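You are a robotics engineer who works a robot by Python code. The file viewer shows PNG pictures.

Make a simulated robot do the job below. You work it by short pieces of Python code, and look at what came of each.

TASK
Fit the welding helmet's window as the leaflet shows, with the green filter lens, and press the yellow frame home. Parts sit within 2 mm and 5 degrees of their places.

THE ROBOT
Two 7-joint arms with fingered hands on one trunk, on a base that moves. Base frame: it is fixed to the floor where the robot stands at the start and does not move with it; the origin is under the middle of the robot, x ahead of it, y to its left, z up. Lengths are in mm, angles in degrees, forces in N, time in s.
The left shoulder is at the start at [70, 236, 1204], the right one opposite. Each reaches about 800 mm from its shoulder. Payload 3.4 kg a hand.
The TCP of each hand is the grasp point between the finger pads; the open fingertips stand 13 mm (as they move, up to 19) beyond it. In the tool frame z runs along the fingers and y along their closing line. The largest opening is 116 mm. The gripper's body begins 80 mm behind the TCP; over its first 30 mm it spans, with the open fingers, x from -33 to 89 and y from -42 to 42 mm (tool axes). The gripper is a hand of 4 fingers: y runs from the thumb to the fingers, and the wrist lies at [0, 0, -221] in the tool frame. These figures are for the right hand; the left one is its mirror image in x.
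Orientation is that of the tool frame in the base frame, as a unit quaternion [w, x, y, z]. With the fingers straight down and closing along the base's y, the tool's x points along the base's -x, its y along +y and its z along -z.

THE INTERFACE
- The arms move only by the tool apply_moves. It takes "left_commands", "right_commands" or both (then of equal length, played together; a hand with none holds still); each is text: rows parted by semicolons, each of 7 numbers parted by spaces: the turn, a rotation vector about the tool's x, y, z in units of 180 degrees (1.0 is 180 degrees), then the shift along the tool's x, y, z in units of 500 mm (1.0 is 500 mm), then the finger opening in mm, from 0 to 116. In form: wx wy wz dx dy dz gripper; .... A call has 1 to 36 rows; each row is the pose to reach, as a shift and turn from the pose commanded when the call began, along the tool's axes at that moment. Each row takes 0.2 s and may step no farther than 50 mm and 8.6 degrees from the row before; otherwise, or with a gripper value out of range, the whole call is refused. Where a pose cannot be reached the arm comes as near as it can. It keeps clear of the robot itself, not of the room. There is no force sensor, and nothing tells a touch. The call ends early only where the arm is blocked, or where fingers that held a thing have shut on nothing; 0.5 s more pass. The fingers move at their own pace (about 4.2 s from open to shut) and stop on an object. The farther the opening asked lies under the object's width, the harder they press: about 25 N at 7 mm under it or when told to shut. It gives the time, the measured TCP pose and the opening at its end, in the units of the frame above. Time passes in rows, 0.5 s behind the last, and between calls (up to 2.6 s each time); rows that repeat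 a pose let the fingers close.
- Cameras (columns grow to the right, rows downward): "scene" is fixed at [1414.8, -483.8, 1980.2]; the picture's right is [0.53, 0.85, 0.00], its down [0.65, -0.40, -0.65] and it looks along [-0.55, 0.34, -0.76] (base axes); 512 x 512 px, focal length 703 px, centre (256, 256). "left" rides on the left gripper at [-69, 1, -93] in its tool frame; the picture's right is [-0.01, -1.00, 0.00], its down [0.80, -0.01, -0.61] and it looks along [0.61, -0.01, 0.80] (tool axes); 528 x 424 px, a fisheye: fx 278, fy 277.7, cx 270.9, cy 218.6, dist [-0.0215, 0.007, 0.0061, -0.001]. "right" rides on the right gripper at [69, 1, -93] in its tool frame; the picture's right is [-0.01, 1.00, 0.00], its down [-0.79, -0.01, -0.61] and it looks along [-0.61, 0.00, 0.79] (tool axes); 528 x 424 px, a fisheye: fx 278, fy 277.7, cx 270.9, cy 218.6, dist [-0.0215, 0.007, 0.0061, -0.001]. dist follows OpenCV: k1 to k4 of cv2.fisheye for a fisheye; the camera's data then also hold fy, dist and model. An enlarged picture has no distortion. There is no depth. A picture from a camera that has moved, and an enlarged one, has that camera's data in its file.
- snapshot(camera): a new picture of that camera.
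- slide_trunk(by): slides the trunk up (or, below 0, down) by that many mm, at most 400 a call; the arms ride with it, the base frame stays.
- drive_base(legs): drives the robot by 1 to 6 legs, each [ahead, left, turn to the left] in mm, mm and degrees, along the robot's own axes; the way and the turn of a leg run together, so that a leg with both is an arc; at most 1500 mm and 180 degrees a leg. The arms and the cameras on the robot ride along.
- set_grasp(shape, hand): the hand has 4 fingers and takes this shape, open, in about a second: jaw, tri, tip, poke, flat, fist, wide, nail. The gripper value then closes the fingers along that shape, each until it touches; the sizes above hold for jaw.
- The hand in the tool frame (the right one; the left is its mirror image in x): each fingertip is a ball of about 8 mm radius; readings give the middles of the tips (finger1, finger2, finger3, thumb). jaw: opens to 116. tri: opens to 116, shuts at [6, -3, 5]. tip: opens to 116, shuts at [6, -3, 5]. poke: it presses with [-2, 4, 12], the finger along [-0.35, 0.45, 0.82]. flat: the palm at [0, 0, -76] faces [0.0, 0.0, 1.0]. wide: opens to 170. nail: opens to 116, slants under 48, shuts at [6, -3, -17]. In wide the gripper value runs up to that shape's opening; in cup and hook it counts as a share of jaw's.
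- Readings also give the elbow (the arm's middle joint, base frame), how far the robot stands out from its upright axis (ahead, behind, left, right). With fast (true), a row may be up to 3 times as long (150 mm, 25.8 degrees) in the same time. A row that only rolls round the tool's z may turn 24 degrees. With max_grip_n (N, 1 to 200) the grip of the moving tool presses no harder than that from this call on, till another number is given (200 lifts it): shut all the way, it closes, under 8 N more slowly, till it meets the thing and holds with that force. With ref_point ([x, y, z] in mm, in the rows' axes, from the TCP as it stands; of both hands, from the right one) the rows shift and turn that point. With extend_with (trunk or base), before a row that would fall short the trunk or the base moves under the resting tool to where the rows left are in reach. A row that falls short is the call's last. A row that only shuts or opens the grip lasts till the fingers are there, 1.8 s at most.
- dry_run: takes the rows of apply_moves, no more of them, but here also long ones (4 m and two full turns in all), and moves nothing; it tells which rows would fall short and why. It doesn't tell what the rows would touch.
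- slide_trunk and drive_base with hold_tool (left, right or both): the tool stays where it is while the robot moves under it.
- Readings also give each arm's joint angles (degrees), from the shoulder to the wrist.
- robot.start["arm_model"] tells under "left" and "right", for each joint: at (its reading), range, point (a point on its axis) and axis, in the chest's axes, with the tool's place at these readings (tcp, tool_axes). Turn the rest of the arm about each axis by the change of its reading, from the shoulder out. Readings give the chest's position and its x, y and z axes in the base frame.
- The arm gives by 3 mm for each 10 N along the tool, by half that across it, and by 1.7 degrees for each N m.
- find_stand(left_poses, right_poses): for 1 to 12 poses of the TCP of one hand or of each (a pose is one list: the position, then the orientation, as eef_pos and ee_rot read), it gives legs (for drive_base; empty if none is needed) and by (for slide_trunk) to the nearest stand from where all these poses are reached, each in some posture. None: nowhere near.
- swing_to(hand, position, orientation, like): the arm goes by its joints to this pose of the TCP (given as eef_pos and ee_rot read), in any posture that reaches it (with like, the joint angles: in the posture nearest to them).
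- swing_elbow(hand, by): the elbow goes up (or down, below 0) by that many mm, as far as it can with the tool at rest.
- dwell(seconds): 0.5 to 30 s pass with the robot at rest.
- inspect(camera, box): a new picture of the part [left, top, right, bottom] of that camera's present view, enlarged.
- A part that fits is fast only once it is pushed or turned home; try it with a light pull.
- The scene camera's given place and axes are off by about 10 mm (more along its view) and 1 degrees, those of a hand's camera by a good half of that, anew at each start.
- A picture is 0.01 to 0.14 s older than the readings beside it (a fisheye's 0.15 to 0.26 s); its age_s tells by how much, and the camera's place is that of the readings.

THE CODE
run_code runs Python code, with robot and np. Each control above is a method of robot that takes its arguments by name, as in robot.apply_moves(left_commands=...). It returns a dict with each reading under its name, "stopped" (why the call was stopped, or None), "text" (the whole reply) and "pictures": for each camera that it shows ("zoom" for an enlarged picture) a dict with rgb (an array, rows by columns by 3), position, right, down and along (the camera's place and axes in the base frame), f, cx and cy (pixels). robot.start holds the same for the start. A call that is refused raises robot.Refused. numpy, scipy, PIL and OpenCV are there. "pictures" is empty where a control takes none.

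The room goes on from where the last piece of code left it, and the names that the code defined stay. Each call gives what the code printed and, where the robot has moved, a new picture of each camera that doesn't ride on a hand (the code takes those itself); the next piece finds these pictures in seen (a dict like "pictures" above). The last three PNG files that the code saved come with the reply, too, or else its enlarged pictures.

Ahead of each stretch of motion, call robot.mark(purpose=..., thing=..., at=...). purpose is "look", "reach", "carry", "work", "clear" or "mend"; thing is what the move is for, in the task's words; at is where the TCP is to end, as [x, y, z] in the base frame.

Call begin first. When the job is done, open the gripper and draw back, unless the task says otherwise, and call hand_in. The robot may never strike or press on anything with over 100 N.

Request:
begin()

```text
The code runs in /workdir/runs/start0.
t: 0.0
left_eef_pos: [561.4, 147.5, 1123.0]
left_ee_rot: [-0.001, -0.001, 1.0, 0.0]
left_finger_gap: 115.9
left_shape: jaw
left_fingertips: [[-19.7, 65.8, 4.8], [18.9, 66.5, 4.8], [19.5, -66.5, 5.8], [-18.8, -66.0, 5.6]]
left_joint angles: [95.1, 23.2, -70.3, 66.1, -94.7, 111.6, -47.2]
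left_elbow: [330.6, 319.6, 1237.1]
right_eef_pos: [454.8, -183.7, 1191.7]
right_ee_rot: [-0.001, 0.001, 1.0, 0.0]
right_finger_gap: 116.1
right_shape: jaw
right_fingertips: [[18.8, 66.1, 4.6], [-19.0, 66.1, 5.0], [-18.9, -65.8, 4.8], [18.9, -66.1, 5.2]]
right_joint angles: [107.4, 41.5, -74.8, 93.4, 106.0, -115.2, -32.7]
right_elbow: [280.4, -398.5, 1277.0]
trunk travel left (down, up): [-710.0, 230.0]
robot x, y, heading: [-0.6, -4.2, -0.3]
stands out: [657.0, 263.0, 394.0, 469.0]
chest position: [3.9, -0.7, 1204.5]
chest axes: [[1.0, 0.0, -0.0033], [0.0, 1.0, 0.0003], [0.0033, -0.0003, 1.0]]
at 0 s; pictures: scene
```

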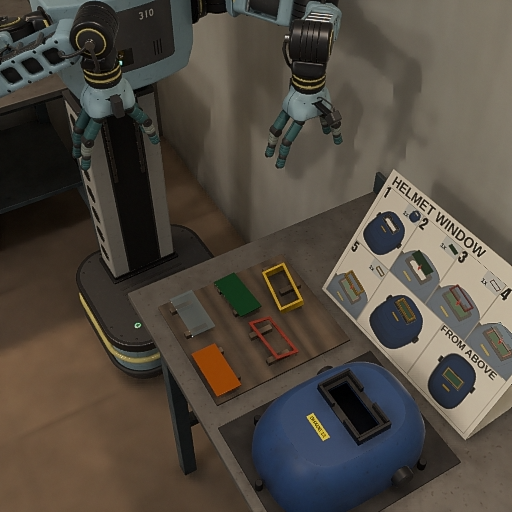

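```python
from PIL import Image
import cv2, json
def save(p,name,scale=1):
    im=Image.fromarray(np.asarray(p['rgb']).astype(np.uint8))
    if scale!=1: im=im.resize((int(im.width*scale),int(im.height*scale)),Image.LANCZOS)
    im.save(name)
r=robot.inspect(camera='scene',box=[320,160,512,352]); z=r['pictures']['zoom']; print(r['text']); print({k:v for k,v in z.items() if k!='rgb'}, z['rgb'].shape); save(z,'a.png')
r=robot.inspect(camera='scene',box=[340,270,512,442]); z=r['pictures']['zoom']; save(z,'b.png')
r=robot.inspect(camera='scene',box=[150,230,350,430]); z=r['pictures']['zoom']; save(z,'c.png')
print(robot.start.keys()); print(robot.start['arm_model'])
```

```text
2.67 times; it has an f, cx and cy of its own
{'position': array([1414.8, -483.8, 1980.2]), 'right': array([0.5259, 0.8505, 0.    ]), 'down': array([ 0.6463, -0.3996, -0.6501]), 'along': array([-0.5529,  0.3419, -0.7599]), 'f': 1875.6, 'cx': -170.7, 'cy': 256.0, 'age_s': 0.135} (512, 512, 3)
dict_keys(['stopped', 'text', 't', 'left_eef_pos', 'left_ee_rot', 'left_finger_gap', 'left_shape', 'left_fingertips', 'left_joint angles', 'left_elbow', 'right_eef_pos', 'right_ee_rot', 'right_finger_gap', 'right_shape', 'right_fingertips', 'right_joint angles', 'right_elbow', 'trunk travel left (down, up)', 'robot x, y, heading', 'stands out', 'chest position', 'chest axes', 'pictures', 'arm_model'])
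{'left': {'at': [95.1, 23.21, -70.31, 66.11, -94.7, 111.62, -47.2], 'range': [[-66.0, 170.0], [-23.0, 147.0], [-147.0, 147.0], [2.0, 144.0], [-164.0, 164.0], [-115.0, 115.0], [-172.0, 172.0]], 'point': [[66.0, 169.5, 0.3], [66.0, 236.4, 0.2], [141.1, 268.8, 7.2], [326.0, 319.4, 34.0], [412.1, 278.5, 68.1], [552.5, 148.1, 144.9], [552.8, 148.1, 89.9]], 'axis': [[0.0, -1.0, 0.0003], [-0.0921, 0.0003, 0.9957], [-0.9152, -0.3941, -0.0846], [0.2189, -0.3099, -0.9252], [-0.68, 0.6316, -0.3724], [0.6795, 0.7337, 0.0036], [-0.0056, 0.0003, 1.0]], 'slides': [False, False, False, False, False, False, False], 'tcp': [553.7, 148.0, -76.5], 'tool_axes': [[-1.0, 0.0, -0.0056], [0.0, 1.0, -0.0003], [0.0056, -0.0003, -1.0]]}, 'right': {'at': [107.44, 41.46, -74.82, 93.4, 105.96, -115.23, -32.75], 'range': [[-66.0, 170.0], [-23.0, 147.0], [-147.0, 147.0], [2.0, 144.0], [-164.0, 164.0], [-115.0, 115.0], [-172.0, 172.0]], 'point': [[66.0, -168.8, 0.4], [66.0, -235.7, 0.4], [124.6, -290.1, 19.0], [276.5, -396.1, 75.2], [345.1, -339.8, 124.1], [445.5, -182.7, 212.6], [445.8, -182.7, 157.6]], 'axis': [[0.0, -1.0, 0.0003], [0.3029, -0.0003, -0.953], [0.7142, -0.662, 0.2272], [-0.4576, -0.196, 0.8673], [0.4863, 0.7614, 0.4286], [0.8415, -0.5402, 0.0049], [0.0056, -0.0004, -1.0]], 'slides': [False, False, False, False, False, False, False], 'tcp': [446.7, -182.8, -8.8], 'tool_axes': [[-1.0, -0.0008, -0.0056], [-0.0008, 1.0, -0.0004], [0.0056, -0.0004, -1.0]]}}
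at 0 s; pictures: a.png, b.png, c.png
```

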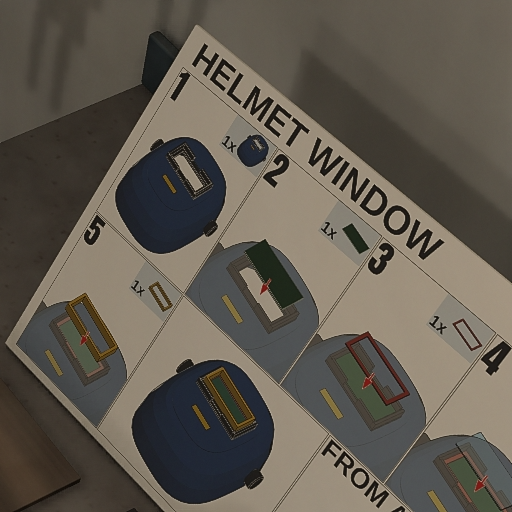

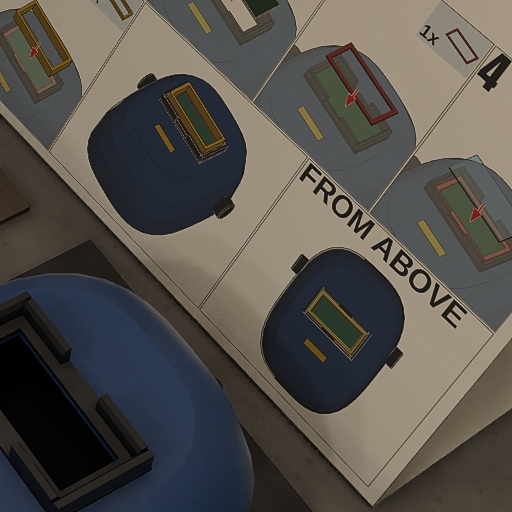

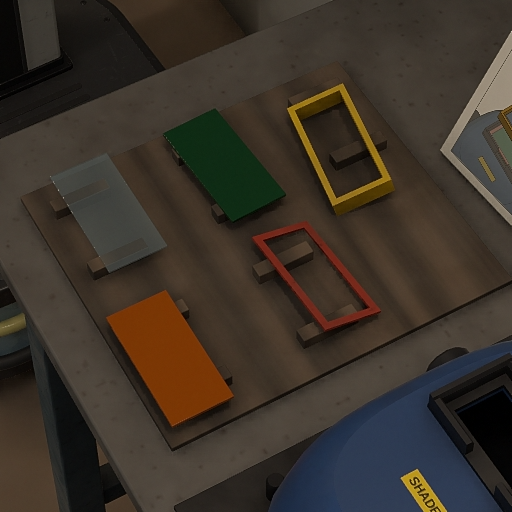

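```python
r=robot.inspect(camera='scene',box=[305,355,405,455]); z=r['pictures']['zoom']; Zhelm=z; save(z,'a.png',2)
r=robot.snapshot(camera='left'); L0=r['pictures']['left']; save(L0,'b.png',2); print({k:v for k,v in L0.items() if k!='rgb'})
r=robot.snapshot(camera='right'); R0=r['pictures']['right']; save(R0,'c.png',2); print({k:v for k,v in R0.items() if k!='rgb'})
S0=robot.start['pictures']['scene']; print({k:v for k,v in S0.items() if k!='rgb'})
```

```text
{'position': array([ 629.5,  148.2, 1217. ]), 'right': array([ 8.1e-03, -1.0e+00, -1.0e-04]), 'down': array([-0.7947, -0.0064,  0.607 ]), 'along': array([-0.607 , -0.0048, -0.7948]), 'f': 278.0, 'cx': 270.9, 'cy': 218.6, 'fy': 277.7, 'dist': array([-0.0215,  0.007 ,  0.0061, -0.001 ]), 'model': 'fisheye', 'age_s': 0.194}
{'position': array([ 384.3, -183.1, 1285.9]), 'right': array([1.01e-02, 1.00e+00, 4.00e-04]), 'down': array([ 0.7952, -0.0082,  0.6062]), 'along': array([ 0.6062, -0.0058, -0.7952]), 'f': 278.0, 'cx': 270.9, 'cy': 218.6, 'fy': 277.7, 'dist': array([-0.0215,  0.007 ,  0.0061, -0.001 ]), 'model': 'fisheye', 'age_s': 0.182}
{'position': array([1414.8, -483.8, 1980.2]), 'right': array([0.5259, 0.8505, 0.    ]), 'down': array([ 0.6463, -0.3996, -0.6501]), 'along': array([-0.5529,  0.3419, -0.7599]), 'f': 703.4, 'cx': 256.0, 'cy': 256.0, 'age_s': 0.135}
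at 0 s; pictures: a.png, b.png, c.png
```

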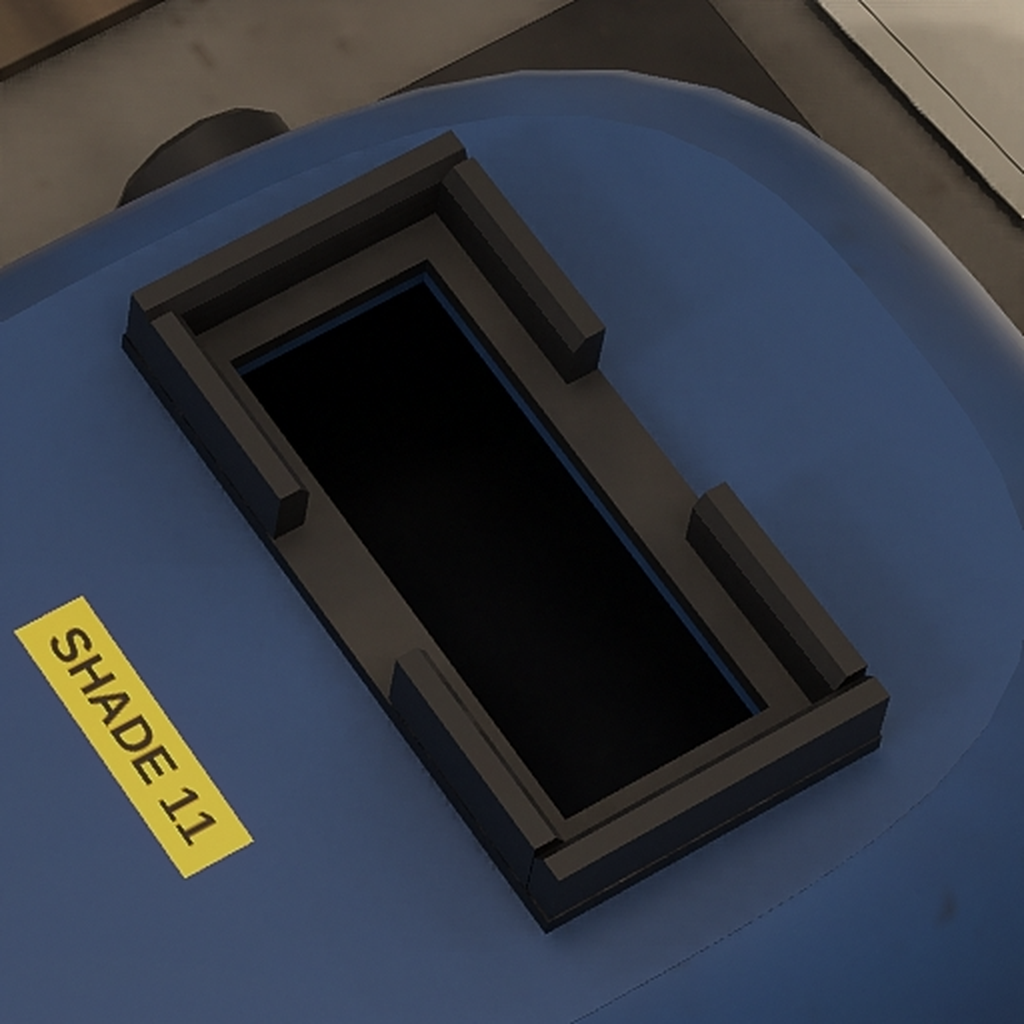

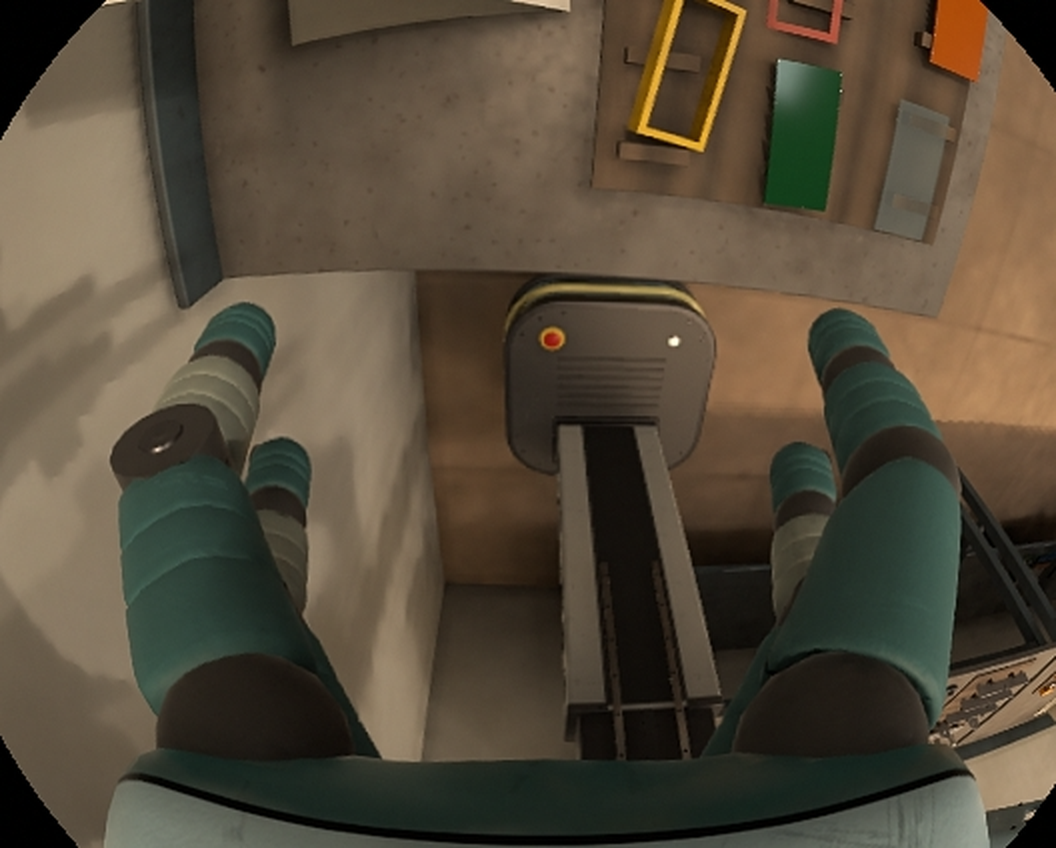

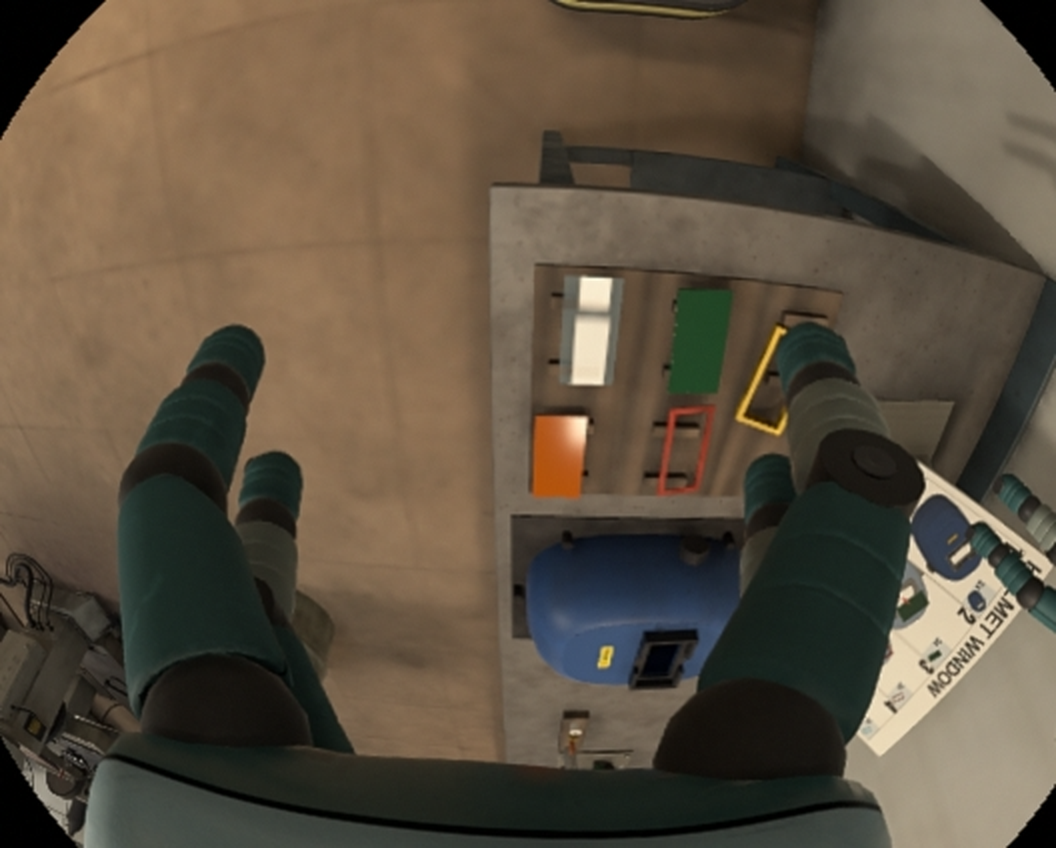

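```python
def zoom(cam,box):
    return robot.inspect(camera=cam,box=[int(b) for b in box])['pictures']['zoom']
def rot(p,ang):
    return Image.fromarray(p['rgb']).rotate(ang,Image.BICUBIC)
def tile(ims,name,cols=2):
    w,h=ims[0].size; rows=(len(ims)+cols-1)//cols
    T=Image.new('RGB',(w*cols,h*rows))
    for i,im in enumerate(ims): T.paste(im,((i%cols)*w,(i//cols)*h))
    T.save(name)
def bright(im,g=1.5):
    return Image.fromarray(np.clip(np.asarray(im).astype(float)*g,0,255).astype(np.uint8))
boxes=[[385,220,470,305],[420,255,505,340],[427,290,512,375],[320,240,405,325]]
tile([bright(rot(zoom('scene',b),38)) for b in boxes],'a.png')
boxes=[[355,280,440,365],[410,335,495,420],[350,180,435,265],[427,250,512,335]]
tile([bright(rot(zoom('scene',b),38)) for b in boxes],'b.png')
z=zoom('right',[420,220,528,390]); save(z,'c.png',2)
```

```text
at 0 s; pictures: a.png, b.png, c.png
```

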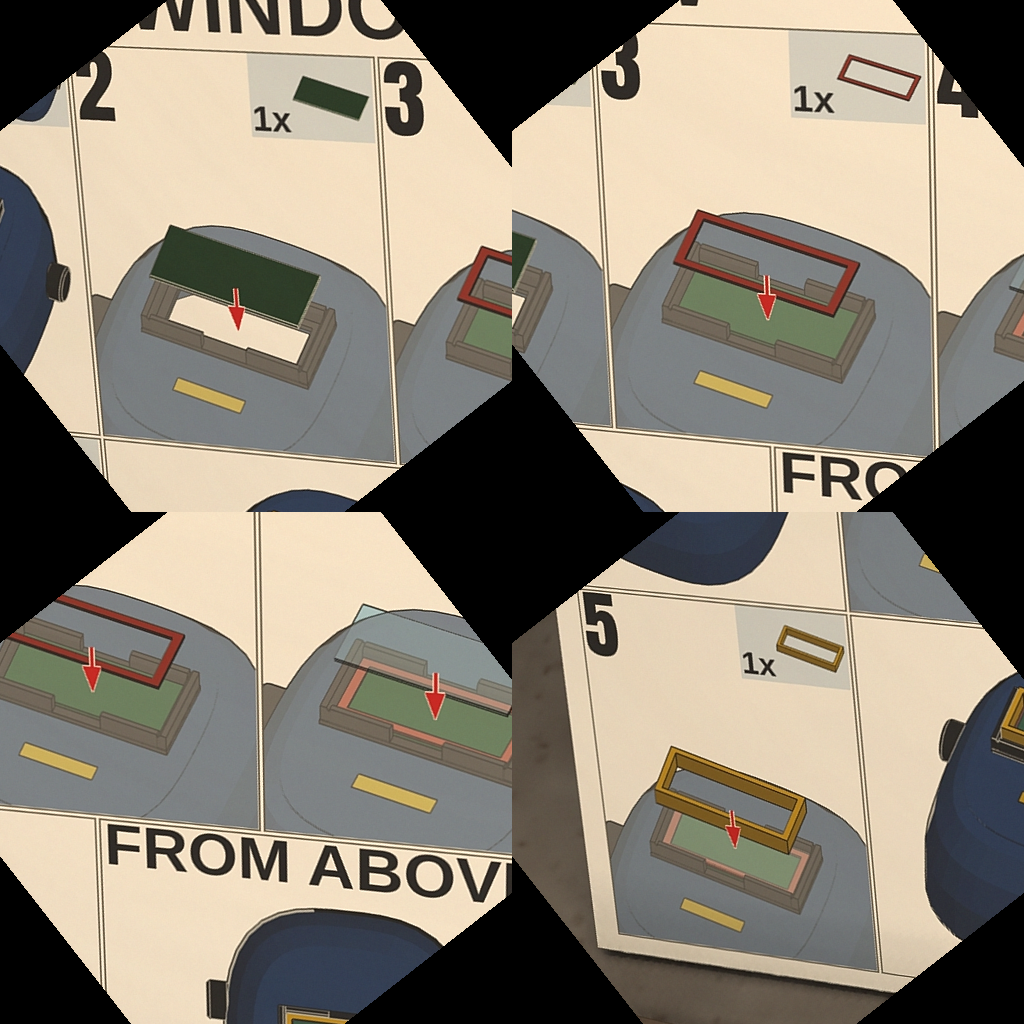

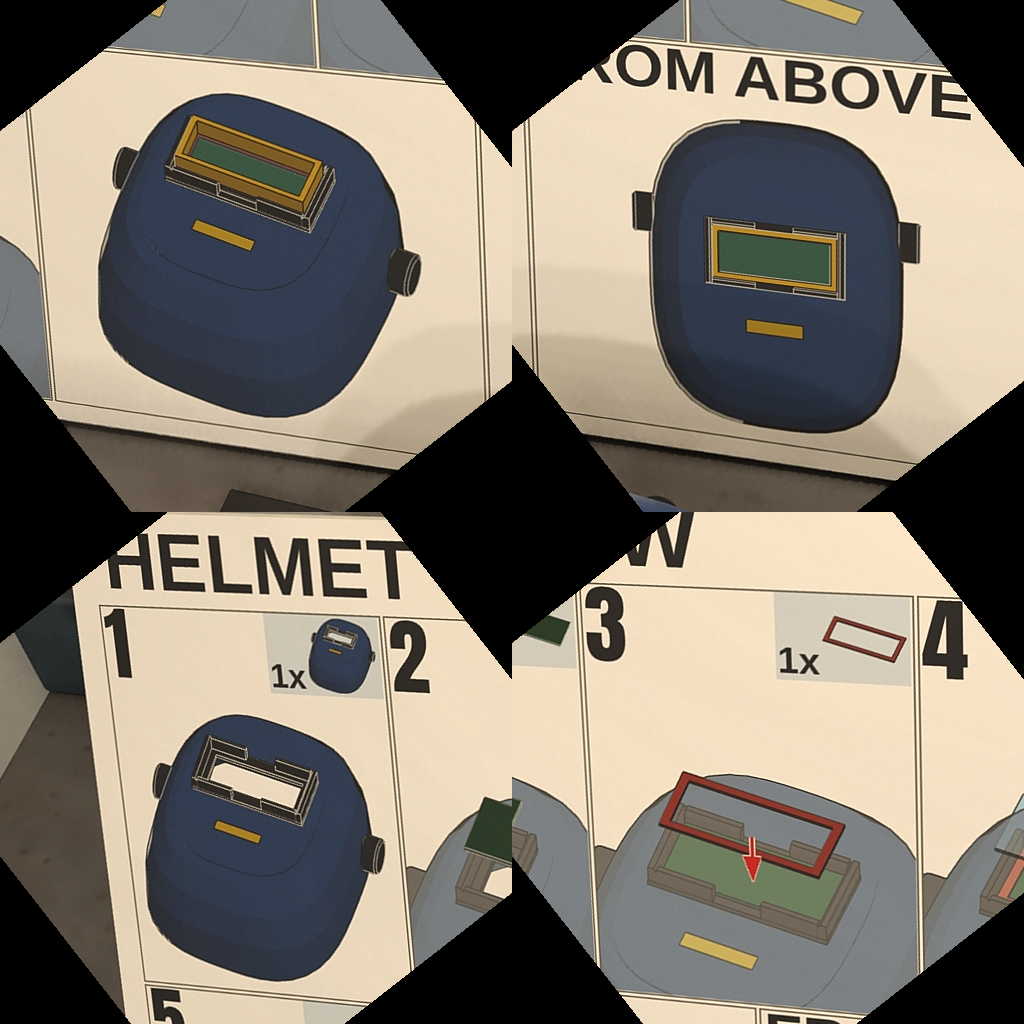

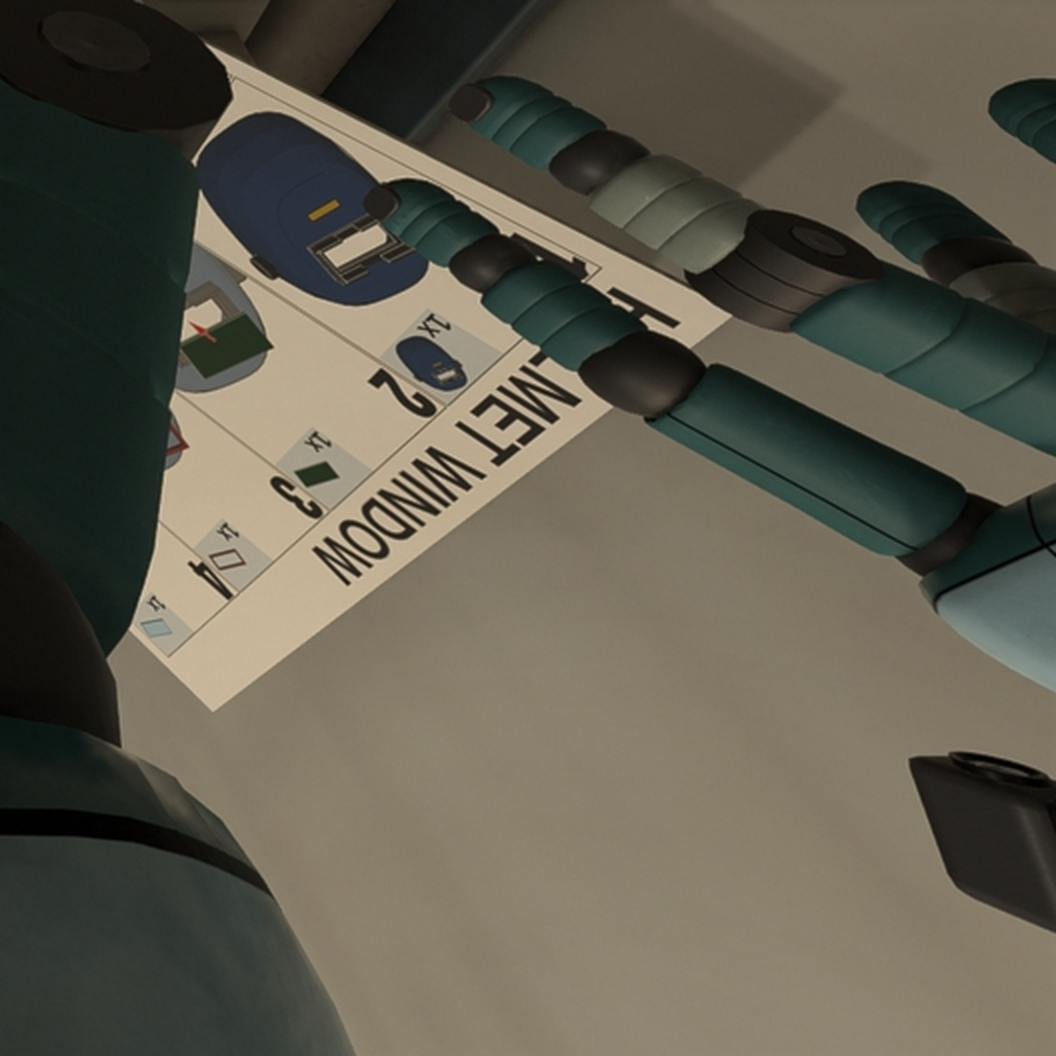

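```python
ZS=zoom('scene',[160,245,320,405]); save(ZS,'a.png',2)
ZR=zoom('right',[255,120,425,256]); save(ZR,'b.png',2)
ZL=zoom('left',[300,0,500,150]); save(ZL,'c.png',2)
for z in (ZS,ZR,ZL): print({k:v for k,v in z.items() if k!='rgb'}, z['rgb'].shape)
```

```text
{'position': array([1414.8, -483.8, 1980.2]), 'right': array([0.5259, 0.8505, 0.    ]), 'down': array([ 0.6463, -0.3996, -0.6501]), 'along': array([-0.5529,  0.3419, -0.7599]), 'f': 2250.7, 'cx': 307.2, 'cy': 35.2, 'age_s': 0.135} (512, 512, 3)
{'position': array([ 384.3, -183.1, 1285.9]), 'right': array([1.01e-02, 1.00e+00, 4.00e-04]), 'down': array([ 0.7952, -0.0082,  0.6062]), 'along': array([ 0.6062, -0.0058, -0.7952]), 'f': 735.7, 'cx': 43.7, 'cy': 362.6, 'age_s': 0.182} (528, 528, 3)
{'position': array([ 629.5,  148.2, 1217. ]), 'right': array([ 8.1e-03, -1.0e+00, -1.0e-04]), 'down': array([-0.7947, -0.0064,  0.607 ]), 'along': array([-0.607 , -0.0048, -0.7948]), 'f': 259.2, 'cx': -28.0, 'cy': 555.6, 'age_s': 0.194} (528, 528, 3)
at 0 s; pictures: a.png, b.png, c.png
```

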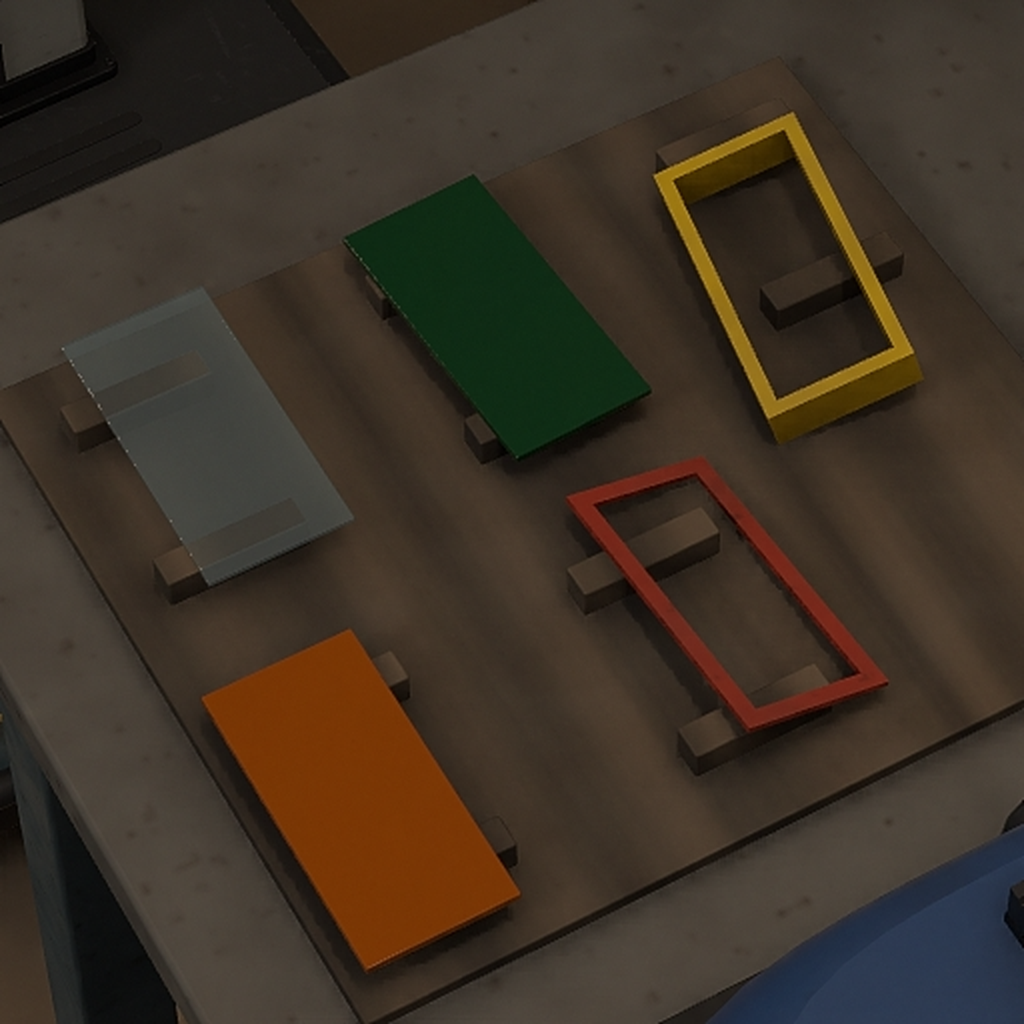

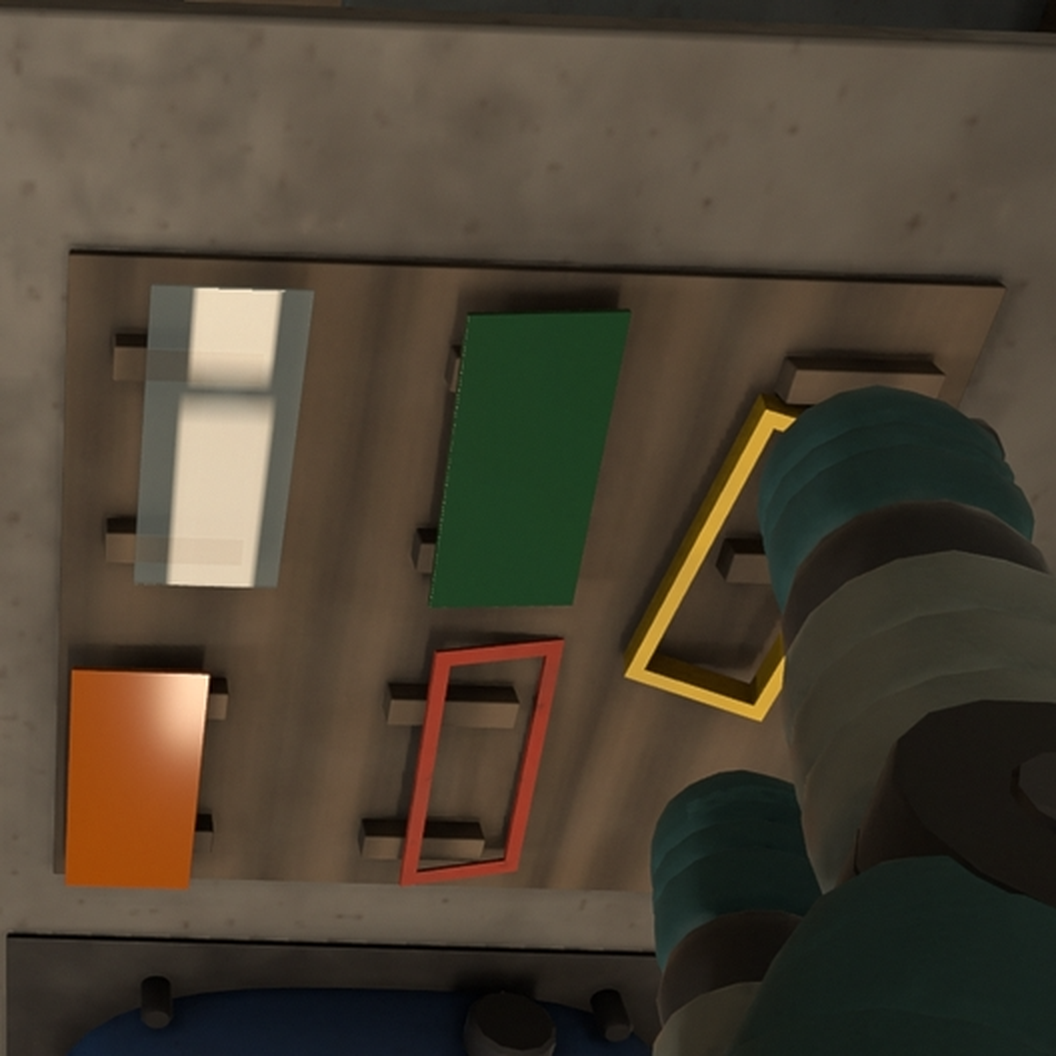

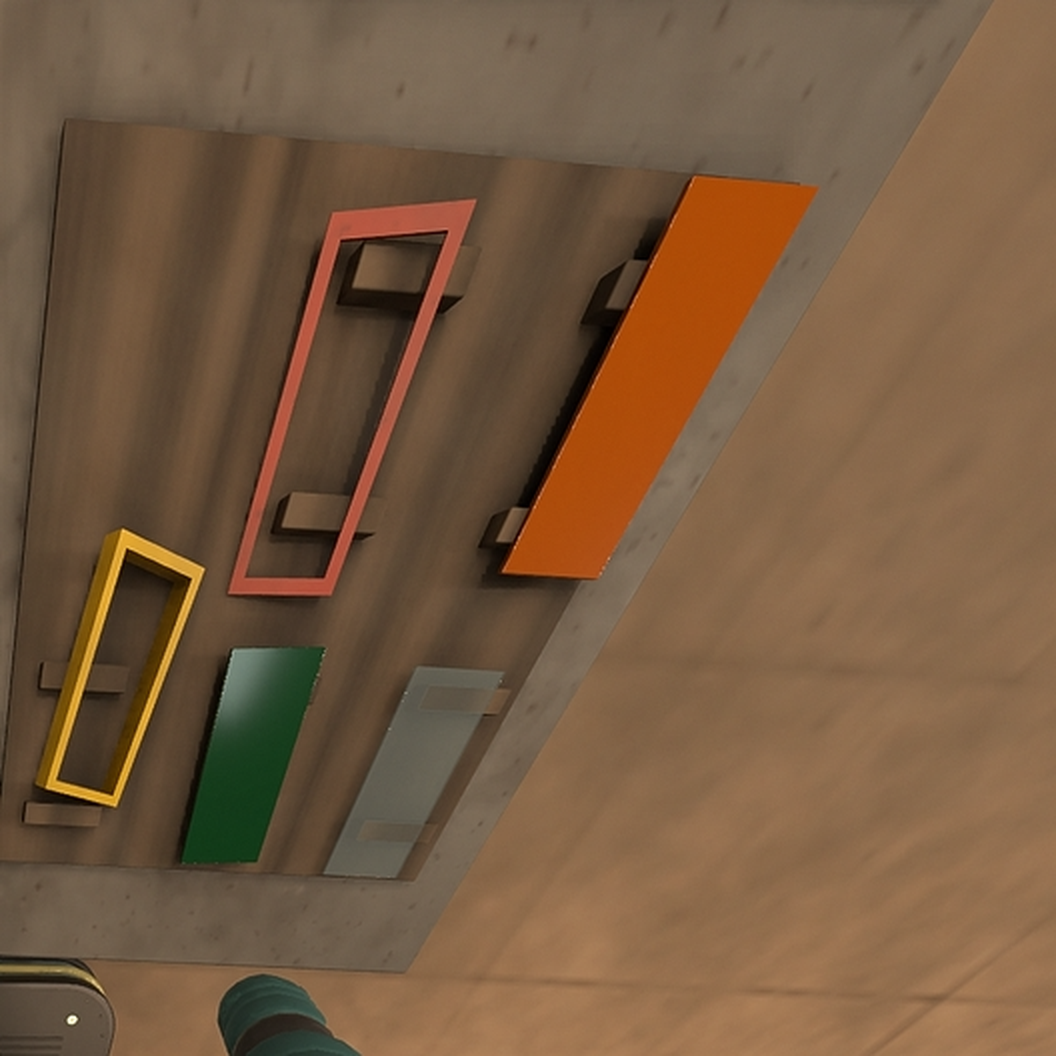

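```python
from scipy.spatial.transform import Rotation as Rot
from scipy.optimize import least_squares
from scipy.ndimage import map_coordinates, gaussian_filter
np.set_printoptions(precision=2,suppress=True,linewidth=160)
def camR(p): 
    M=np.stack([p['right'],p['down'],p['along']],1); U,_,Vt=np.linalg.svd(M); return U@Vt
def ray(p,uv,s=1):
    u,v=uv[0]/s,uv[1]/s
    d=camR(p)@np.array([(u-p['cx'])/p['f'],(v-p['cy'])/p['f'],1.]); return np.array(p['position'],float),d/np.linalg.norm(d)
def tri(rays):
    A=np.zeros((3,3));b=np.zeros(3)
    for o,d in rays:
        P=np.eye(3)-np.outer(d,d);A+=P;b+=P@o
    X=np.linalg.solve(A,b); return X,[np.linalg.norm(np.cross(X-o,d)) for o,d in rays]
obsS=dict(g00=(344,240),g01=(474,174),g11=(651,389),g10=(518,456),c00=(62,349),c01=(203,287),c11=(353,518),c10=(209,584),o00=(203,699),o01=(349,629),o11=(519,893),o10=(367,967),r00=(567,497),r01=(704,456),r11=(888,681),r10=(749,727),y00=(654,175),y01=(793,112),y11=(913,349),y10=(770,418),b01=(779,57),b10=(365,1021))
obsR=dict(c00=(151,285),c01=(314,290),c11=(276,588),c10=(134,584),g00=(468,315),g01=(631,312),g11=(573,605),g10=(430,607),o00=(72,670),o01=(209,674),o11=(188,889),o10=(66,885),r00=(436,653),r01=(564,640),r11=(517,871),r10=(402,885),y00=(767,408),y10=(626,676),y11=(762,721),b00=(70,253),b01=(1005,287),b10=(55,873))
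obsL=dict(g00=(257,862),g01=(183,863),g11=(231,648),g10=(326,646),c00=(400,877),c01=(324,874),c11=(416,667),c10=(504,671),o00=(598,577),o01=(503,573),o11=(695,177),o10=(818,186),r00=(332,594),r01=(229,593),r11=(332,212),r10=(476,199),y00=(118,805),y01=(49,789),y11=(123,529),y10=(204,569),b00=(413,881),b11=(66,119))
for k in sorted(set(obsS)|set(obsR)|set(obsL)):
    rs=[ray(z,o[k],2) for z,o in ((ZS,obsS),(ZR,obsR),(ZL,obsL)) if k in o]
    if len(rs)>1:
        X,e=tri(rs); 
        rs2=[ray(z,o[k],2) for z,o in ((ZR,obsR),(ZL,obsL)) if k in o]
        print(k,X,np.array(e), tri(rs2)[0] if len(rs2)==2 else '')
ZRh=zoom('right',[305,303,361,359]); save(ZRh,'a.png',2); print({k:v for k,v in ZRh.items() if k!='rgb'})
```

```text
b00 [ 542.6  -187.4   827.46] [4.76 4.76] [ 542.6  -187.4   827.46]
b01 [572.09 114.36 795.66] [12.08 12.08] 
b10 [ 831.84 -205.04  805.6 ] [3.31 3.31] 
c00 [ 556.89 -170.45  817.32] [15.21  7.59 18.08] [ 548.05 -162.97  843.22]
c01 [ 558.26 -117.85  816.29] [15.01  8.71 17.77] [ 549.94 -112.02  842.06]
c10 [ 667.52 -174.39  817.57] [11.35  8.78 15.69] [ 655.61 -166.65  840.43]
c11 [ 669.12 -122.75  817.26] [11.63  9.99 15.73] [ 657.13 -116.26  841.16]
g00 [565.97 -67.76 817.07] [15.32  9.97 17.68] [557.64 -63.32 843.47]
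g01 [564.8  -16.06 818.17] [15.81 10.87 17.28] [556.87 -13.36 845.16]
g10 [677.03 -65.91 818.44] [11.51 10.74 14.92] [665.06 -61.24 842.73]
g11 [676.08 -13.61 817.17] [12.09 12.23 14.81] [664.22 -10.24 843.06]
o00 [ 705.46 -197.58  819.45] [10.68  8.18 15.1 ] [ 692.18 -189.49  841.31]
o01 [ 706.81 -146.05  819.55] [10.82  9.56 15.17] [ 693.31 -138.97  842.62]
o10 [ 815.69 -201.65  821.44] [ 7.83  8.61 12.95] [ 800.12 -193.8   840.45]
o11 [ 817.75 -150.43  821.2 ] [ 8.    9.88 13.17] [ 801.3  -143.39  841.78]
r00 [698.4  -60.61 816.99] [11.08 11.02 14.78] [685.49 -56.09 841.45]
r01 [700.28  -9.21 804.64] [11.5  12.2  14.84] [686.95  -6.36 831.56]
r10 [809.08 -62.26 827.61] [ 8.21 11.33 12.31] [792.88 -57.43 849.36]
r11 [811.43 -11.29 815.29] [ 8.69 12.57 12.37] [794.55  -7.9  839.26]
y00 [598.3   35.95 818.05] [15.06 12.24 15.76] [589.56  37.06 845.7 ]
y01 [597.3   82.86 802.1 ] [9.66 9.66] 
y10 [707.29  12.01 818.35] [11.55 12.74 14.44] [693.82  14.28 844.92]
y11 [717.83  60.98 832.81] [11.64 13.42 13.29] [704.23  61.52 859.37]
{'position': array([ 384.3, -183.1, 1285.9]), 'right': array([0.01, 1.  , 0.  ]), 'down': array([ 0.8 , -0.01,  0.61]), 'along': array([ 0.61, -0.01, -0.8 ]), 'f': 1969.7, 'cx': -229.0, 'cy': -620.4, 'age_s': 0.182}
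at 0 s; pictures: a.png
```

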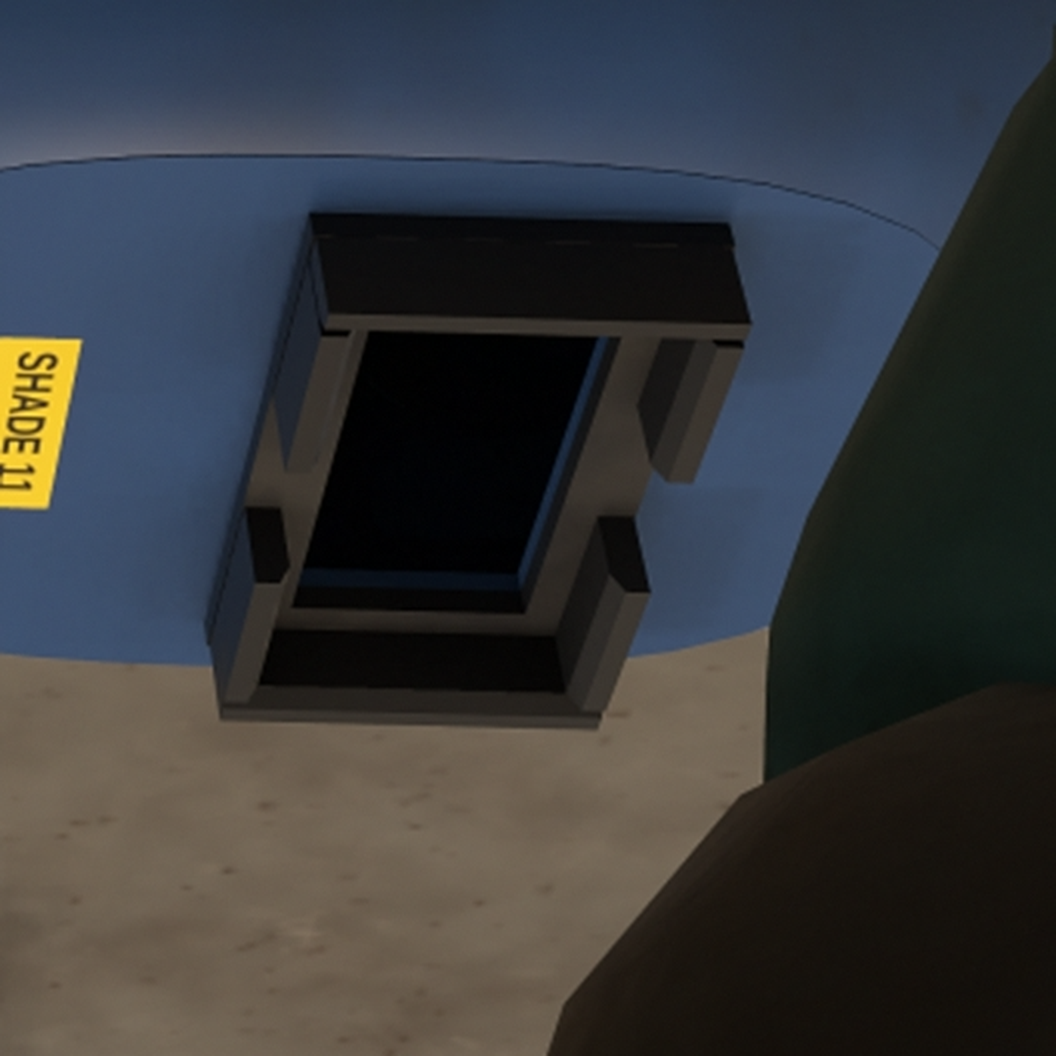

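```python
def I(p,g=1.0): return bright(Image.fromarray(p['rgb']),g)
ZSr=zoom('scene',[232,298,316,382]); ZSy=zoom('scene',[240,244,324,328])
ZRr=zoom('right',[312,195,372,255]); ZRy=zoom('right',[362,152,430,222])
ZLy=zoom('left',[303,0,383,88]); ZLr=zoom('left',[370,0,440,30])
tile([I(ZSr,1.8).resize((1024,1024),Image.LANCZOS),I(ZSy,1.8).resize((1024,1024),Image.LANCZOS)],'a.png')
tile([I(ZRr,1.3),I(ZRy,1.3),I(ZLr,1.3),I(ZLy,1.3)],'b.png')
```

```text
at 0 s; pictures: b.png
```

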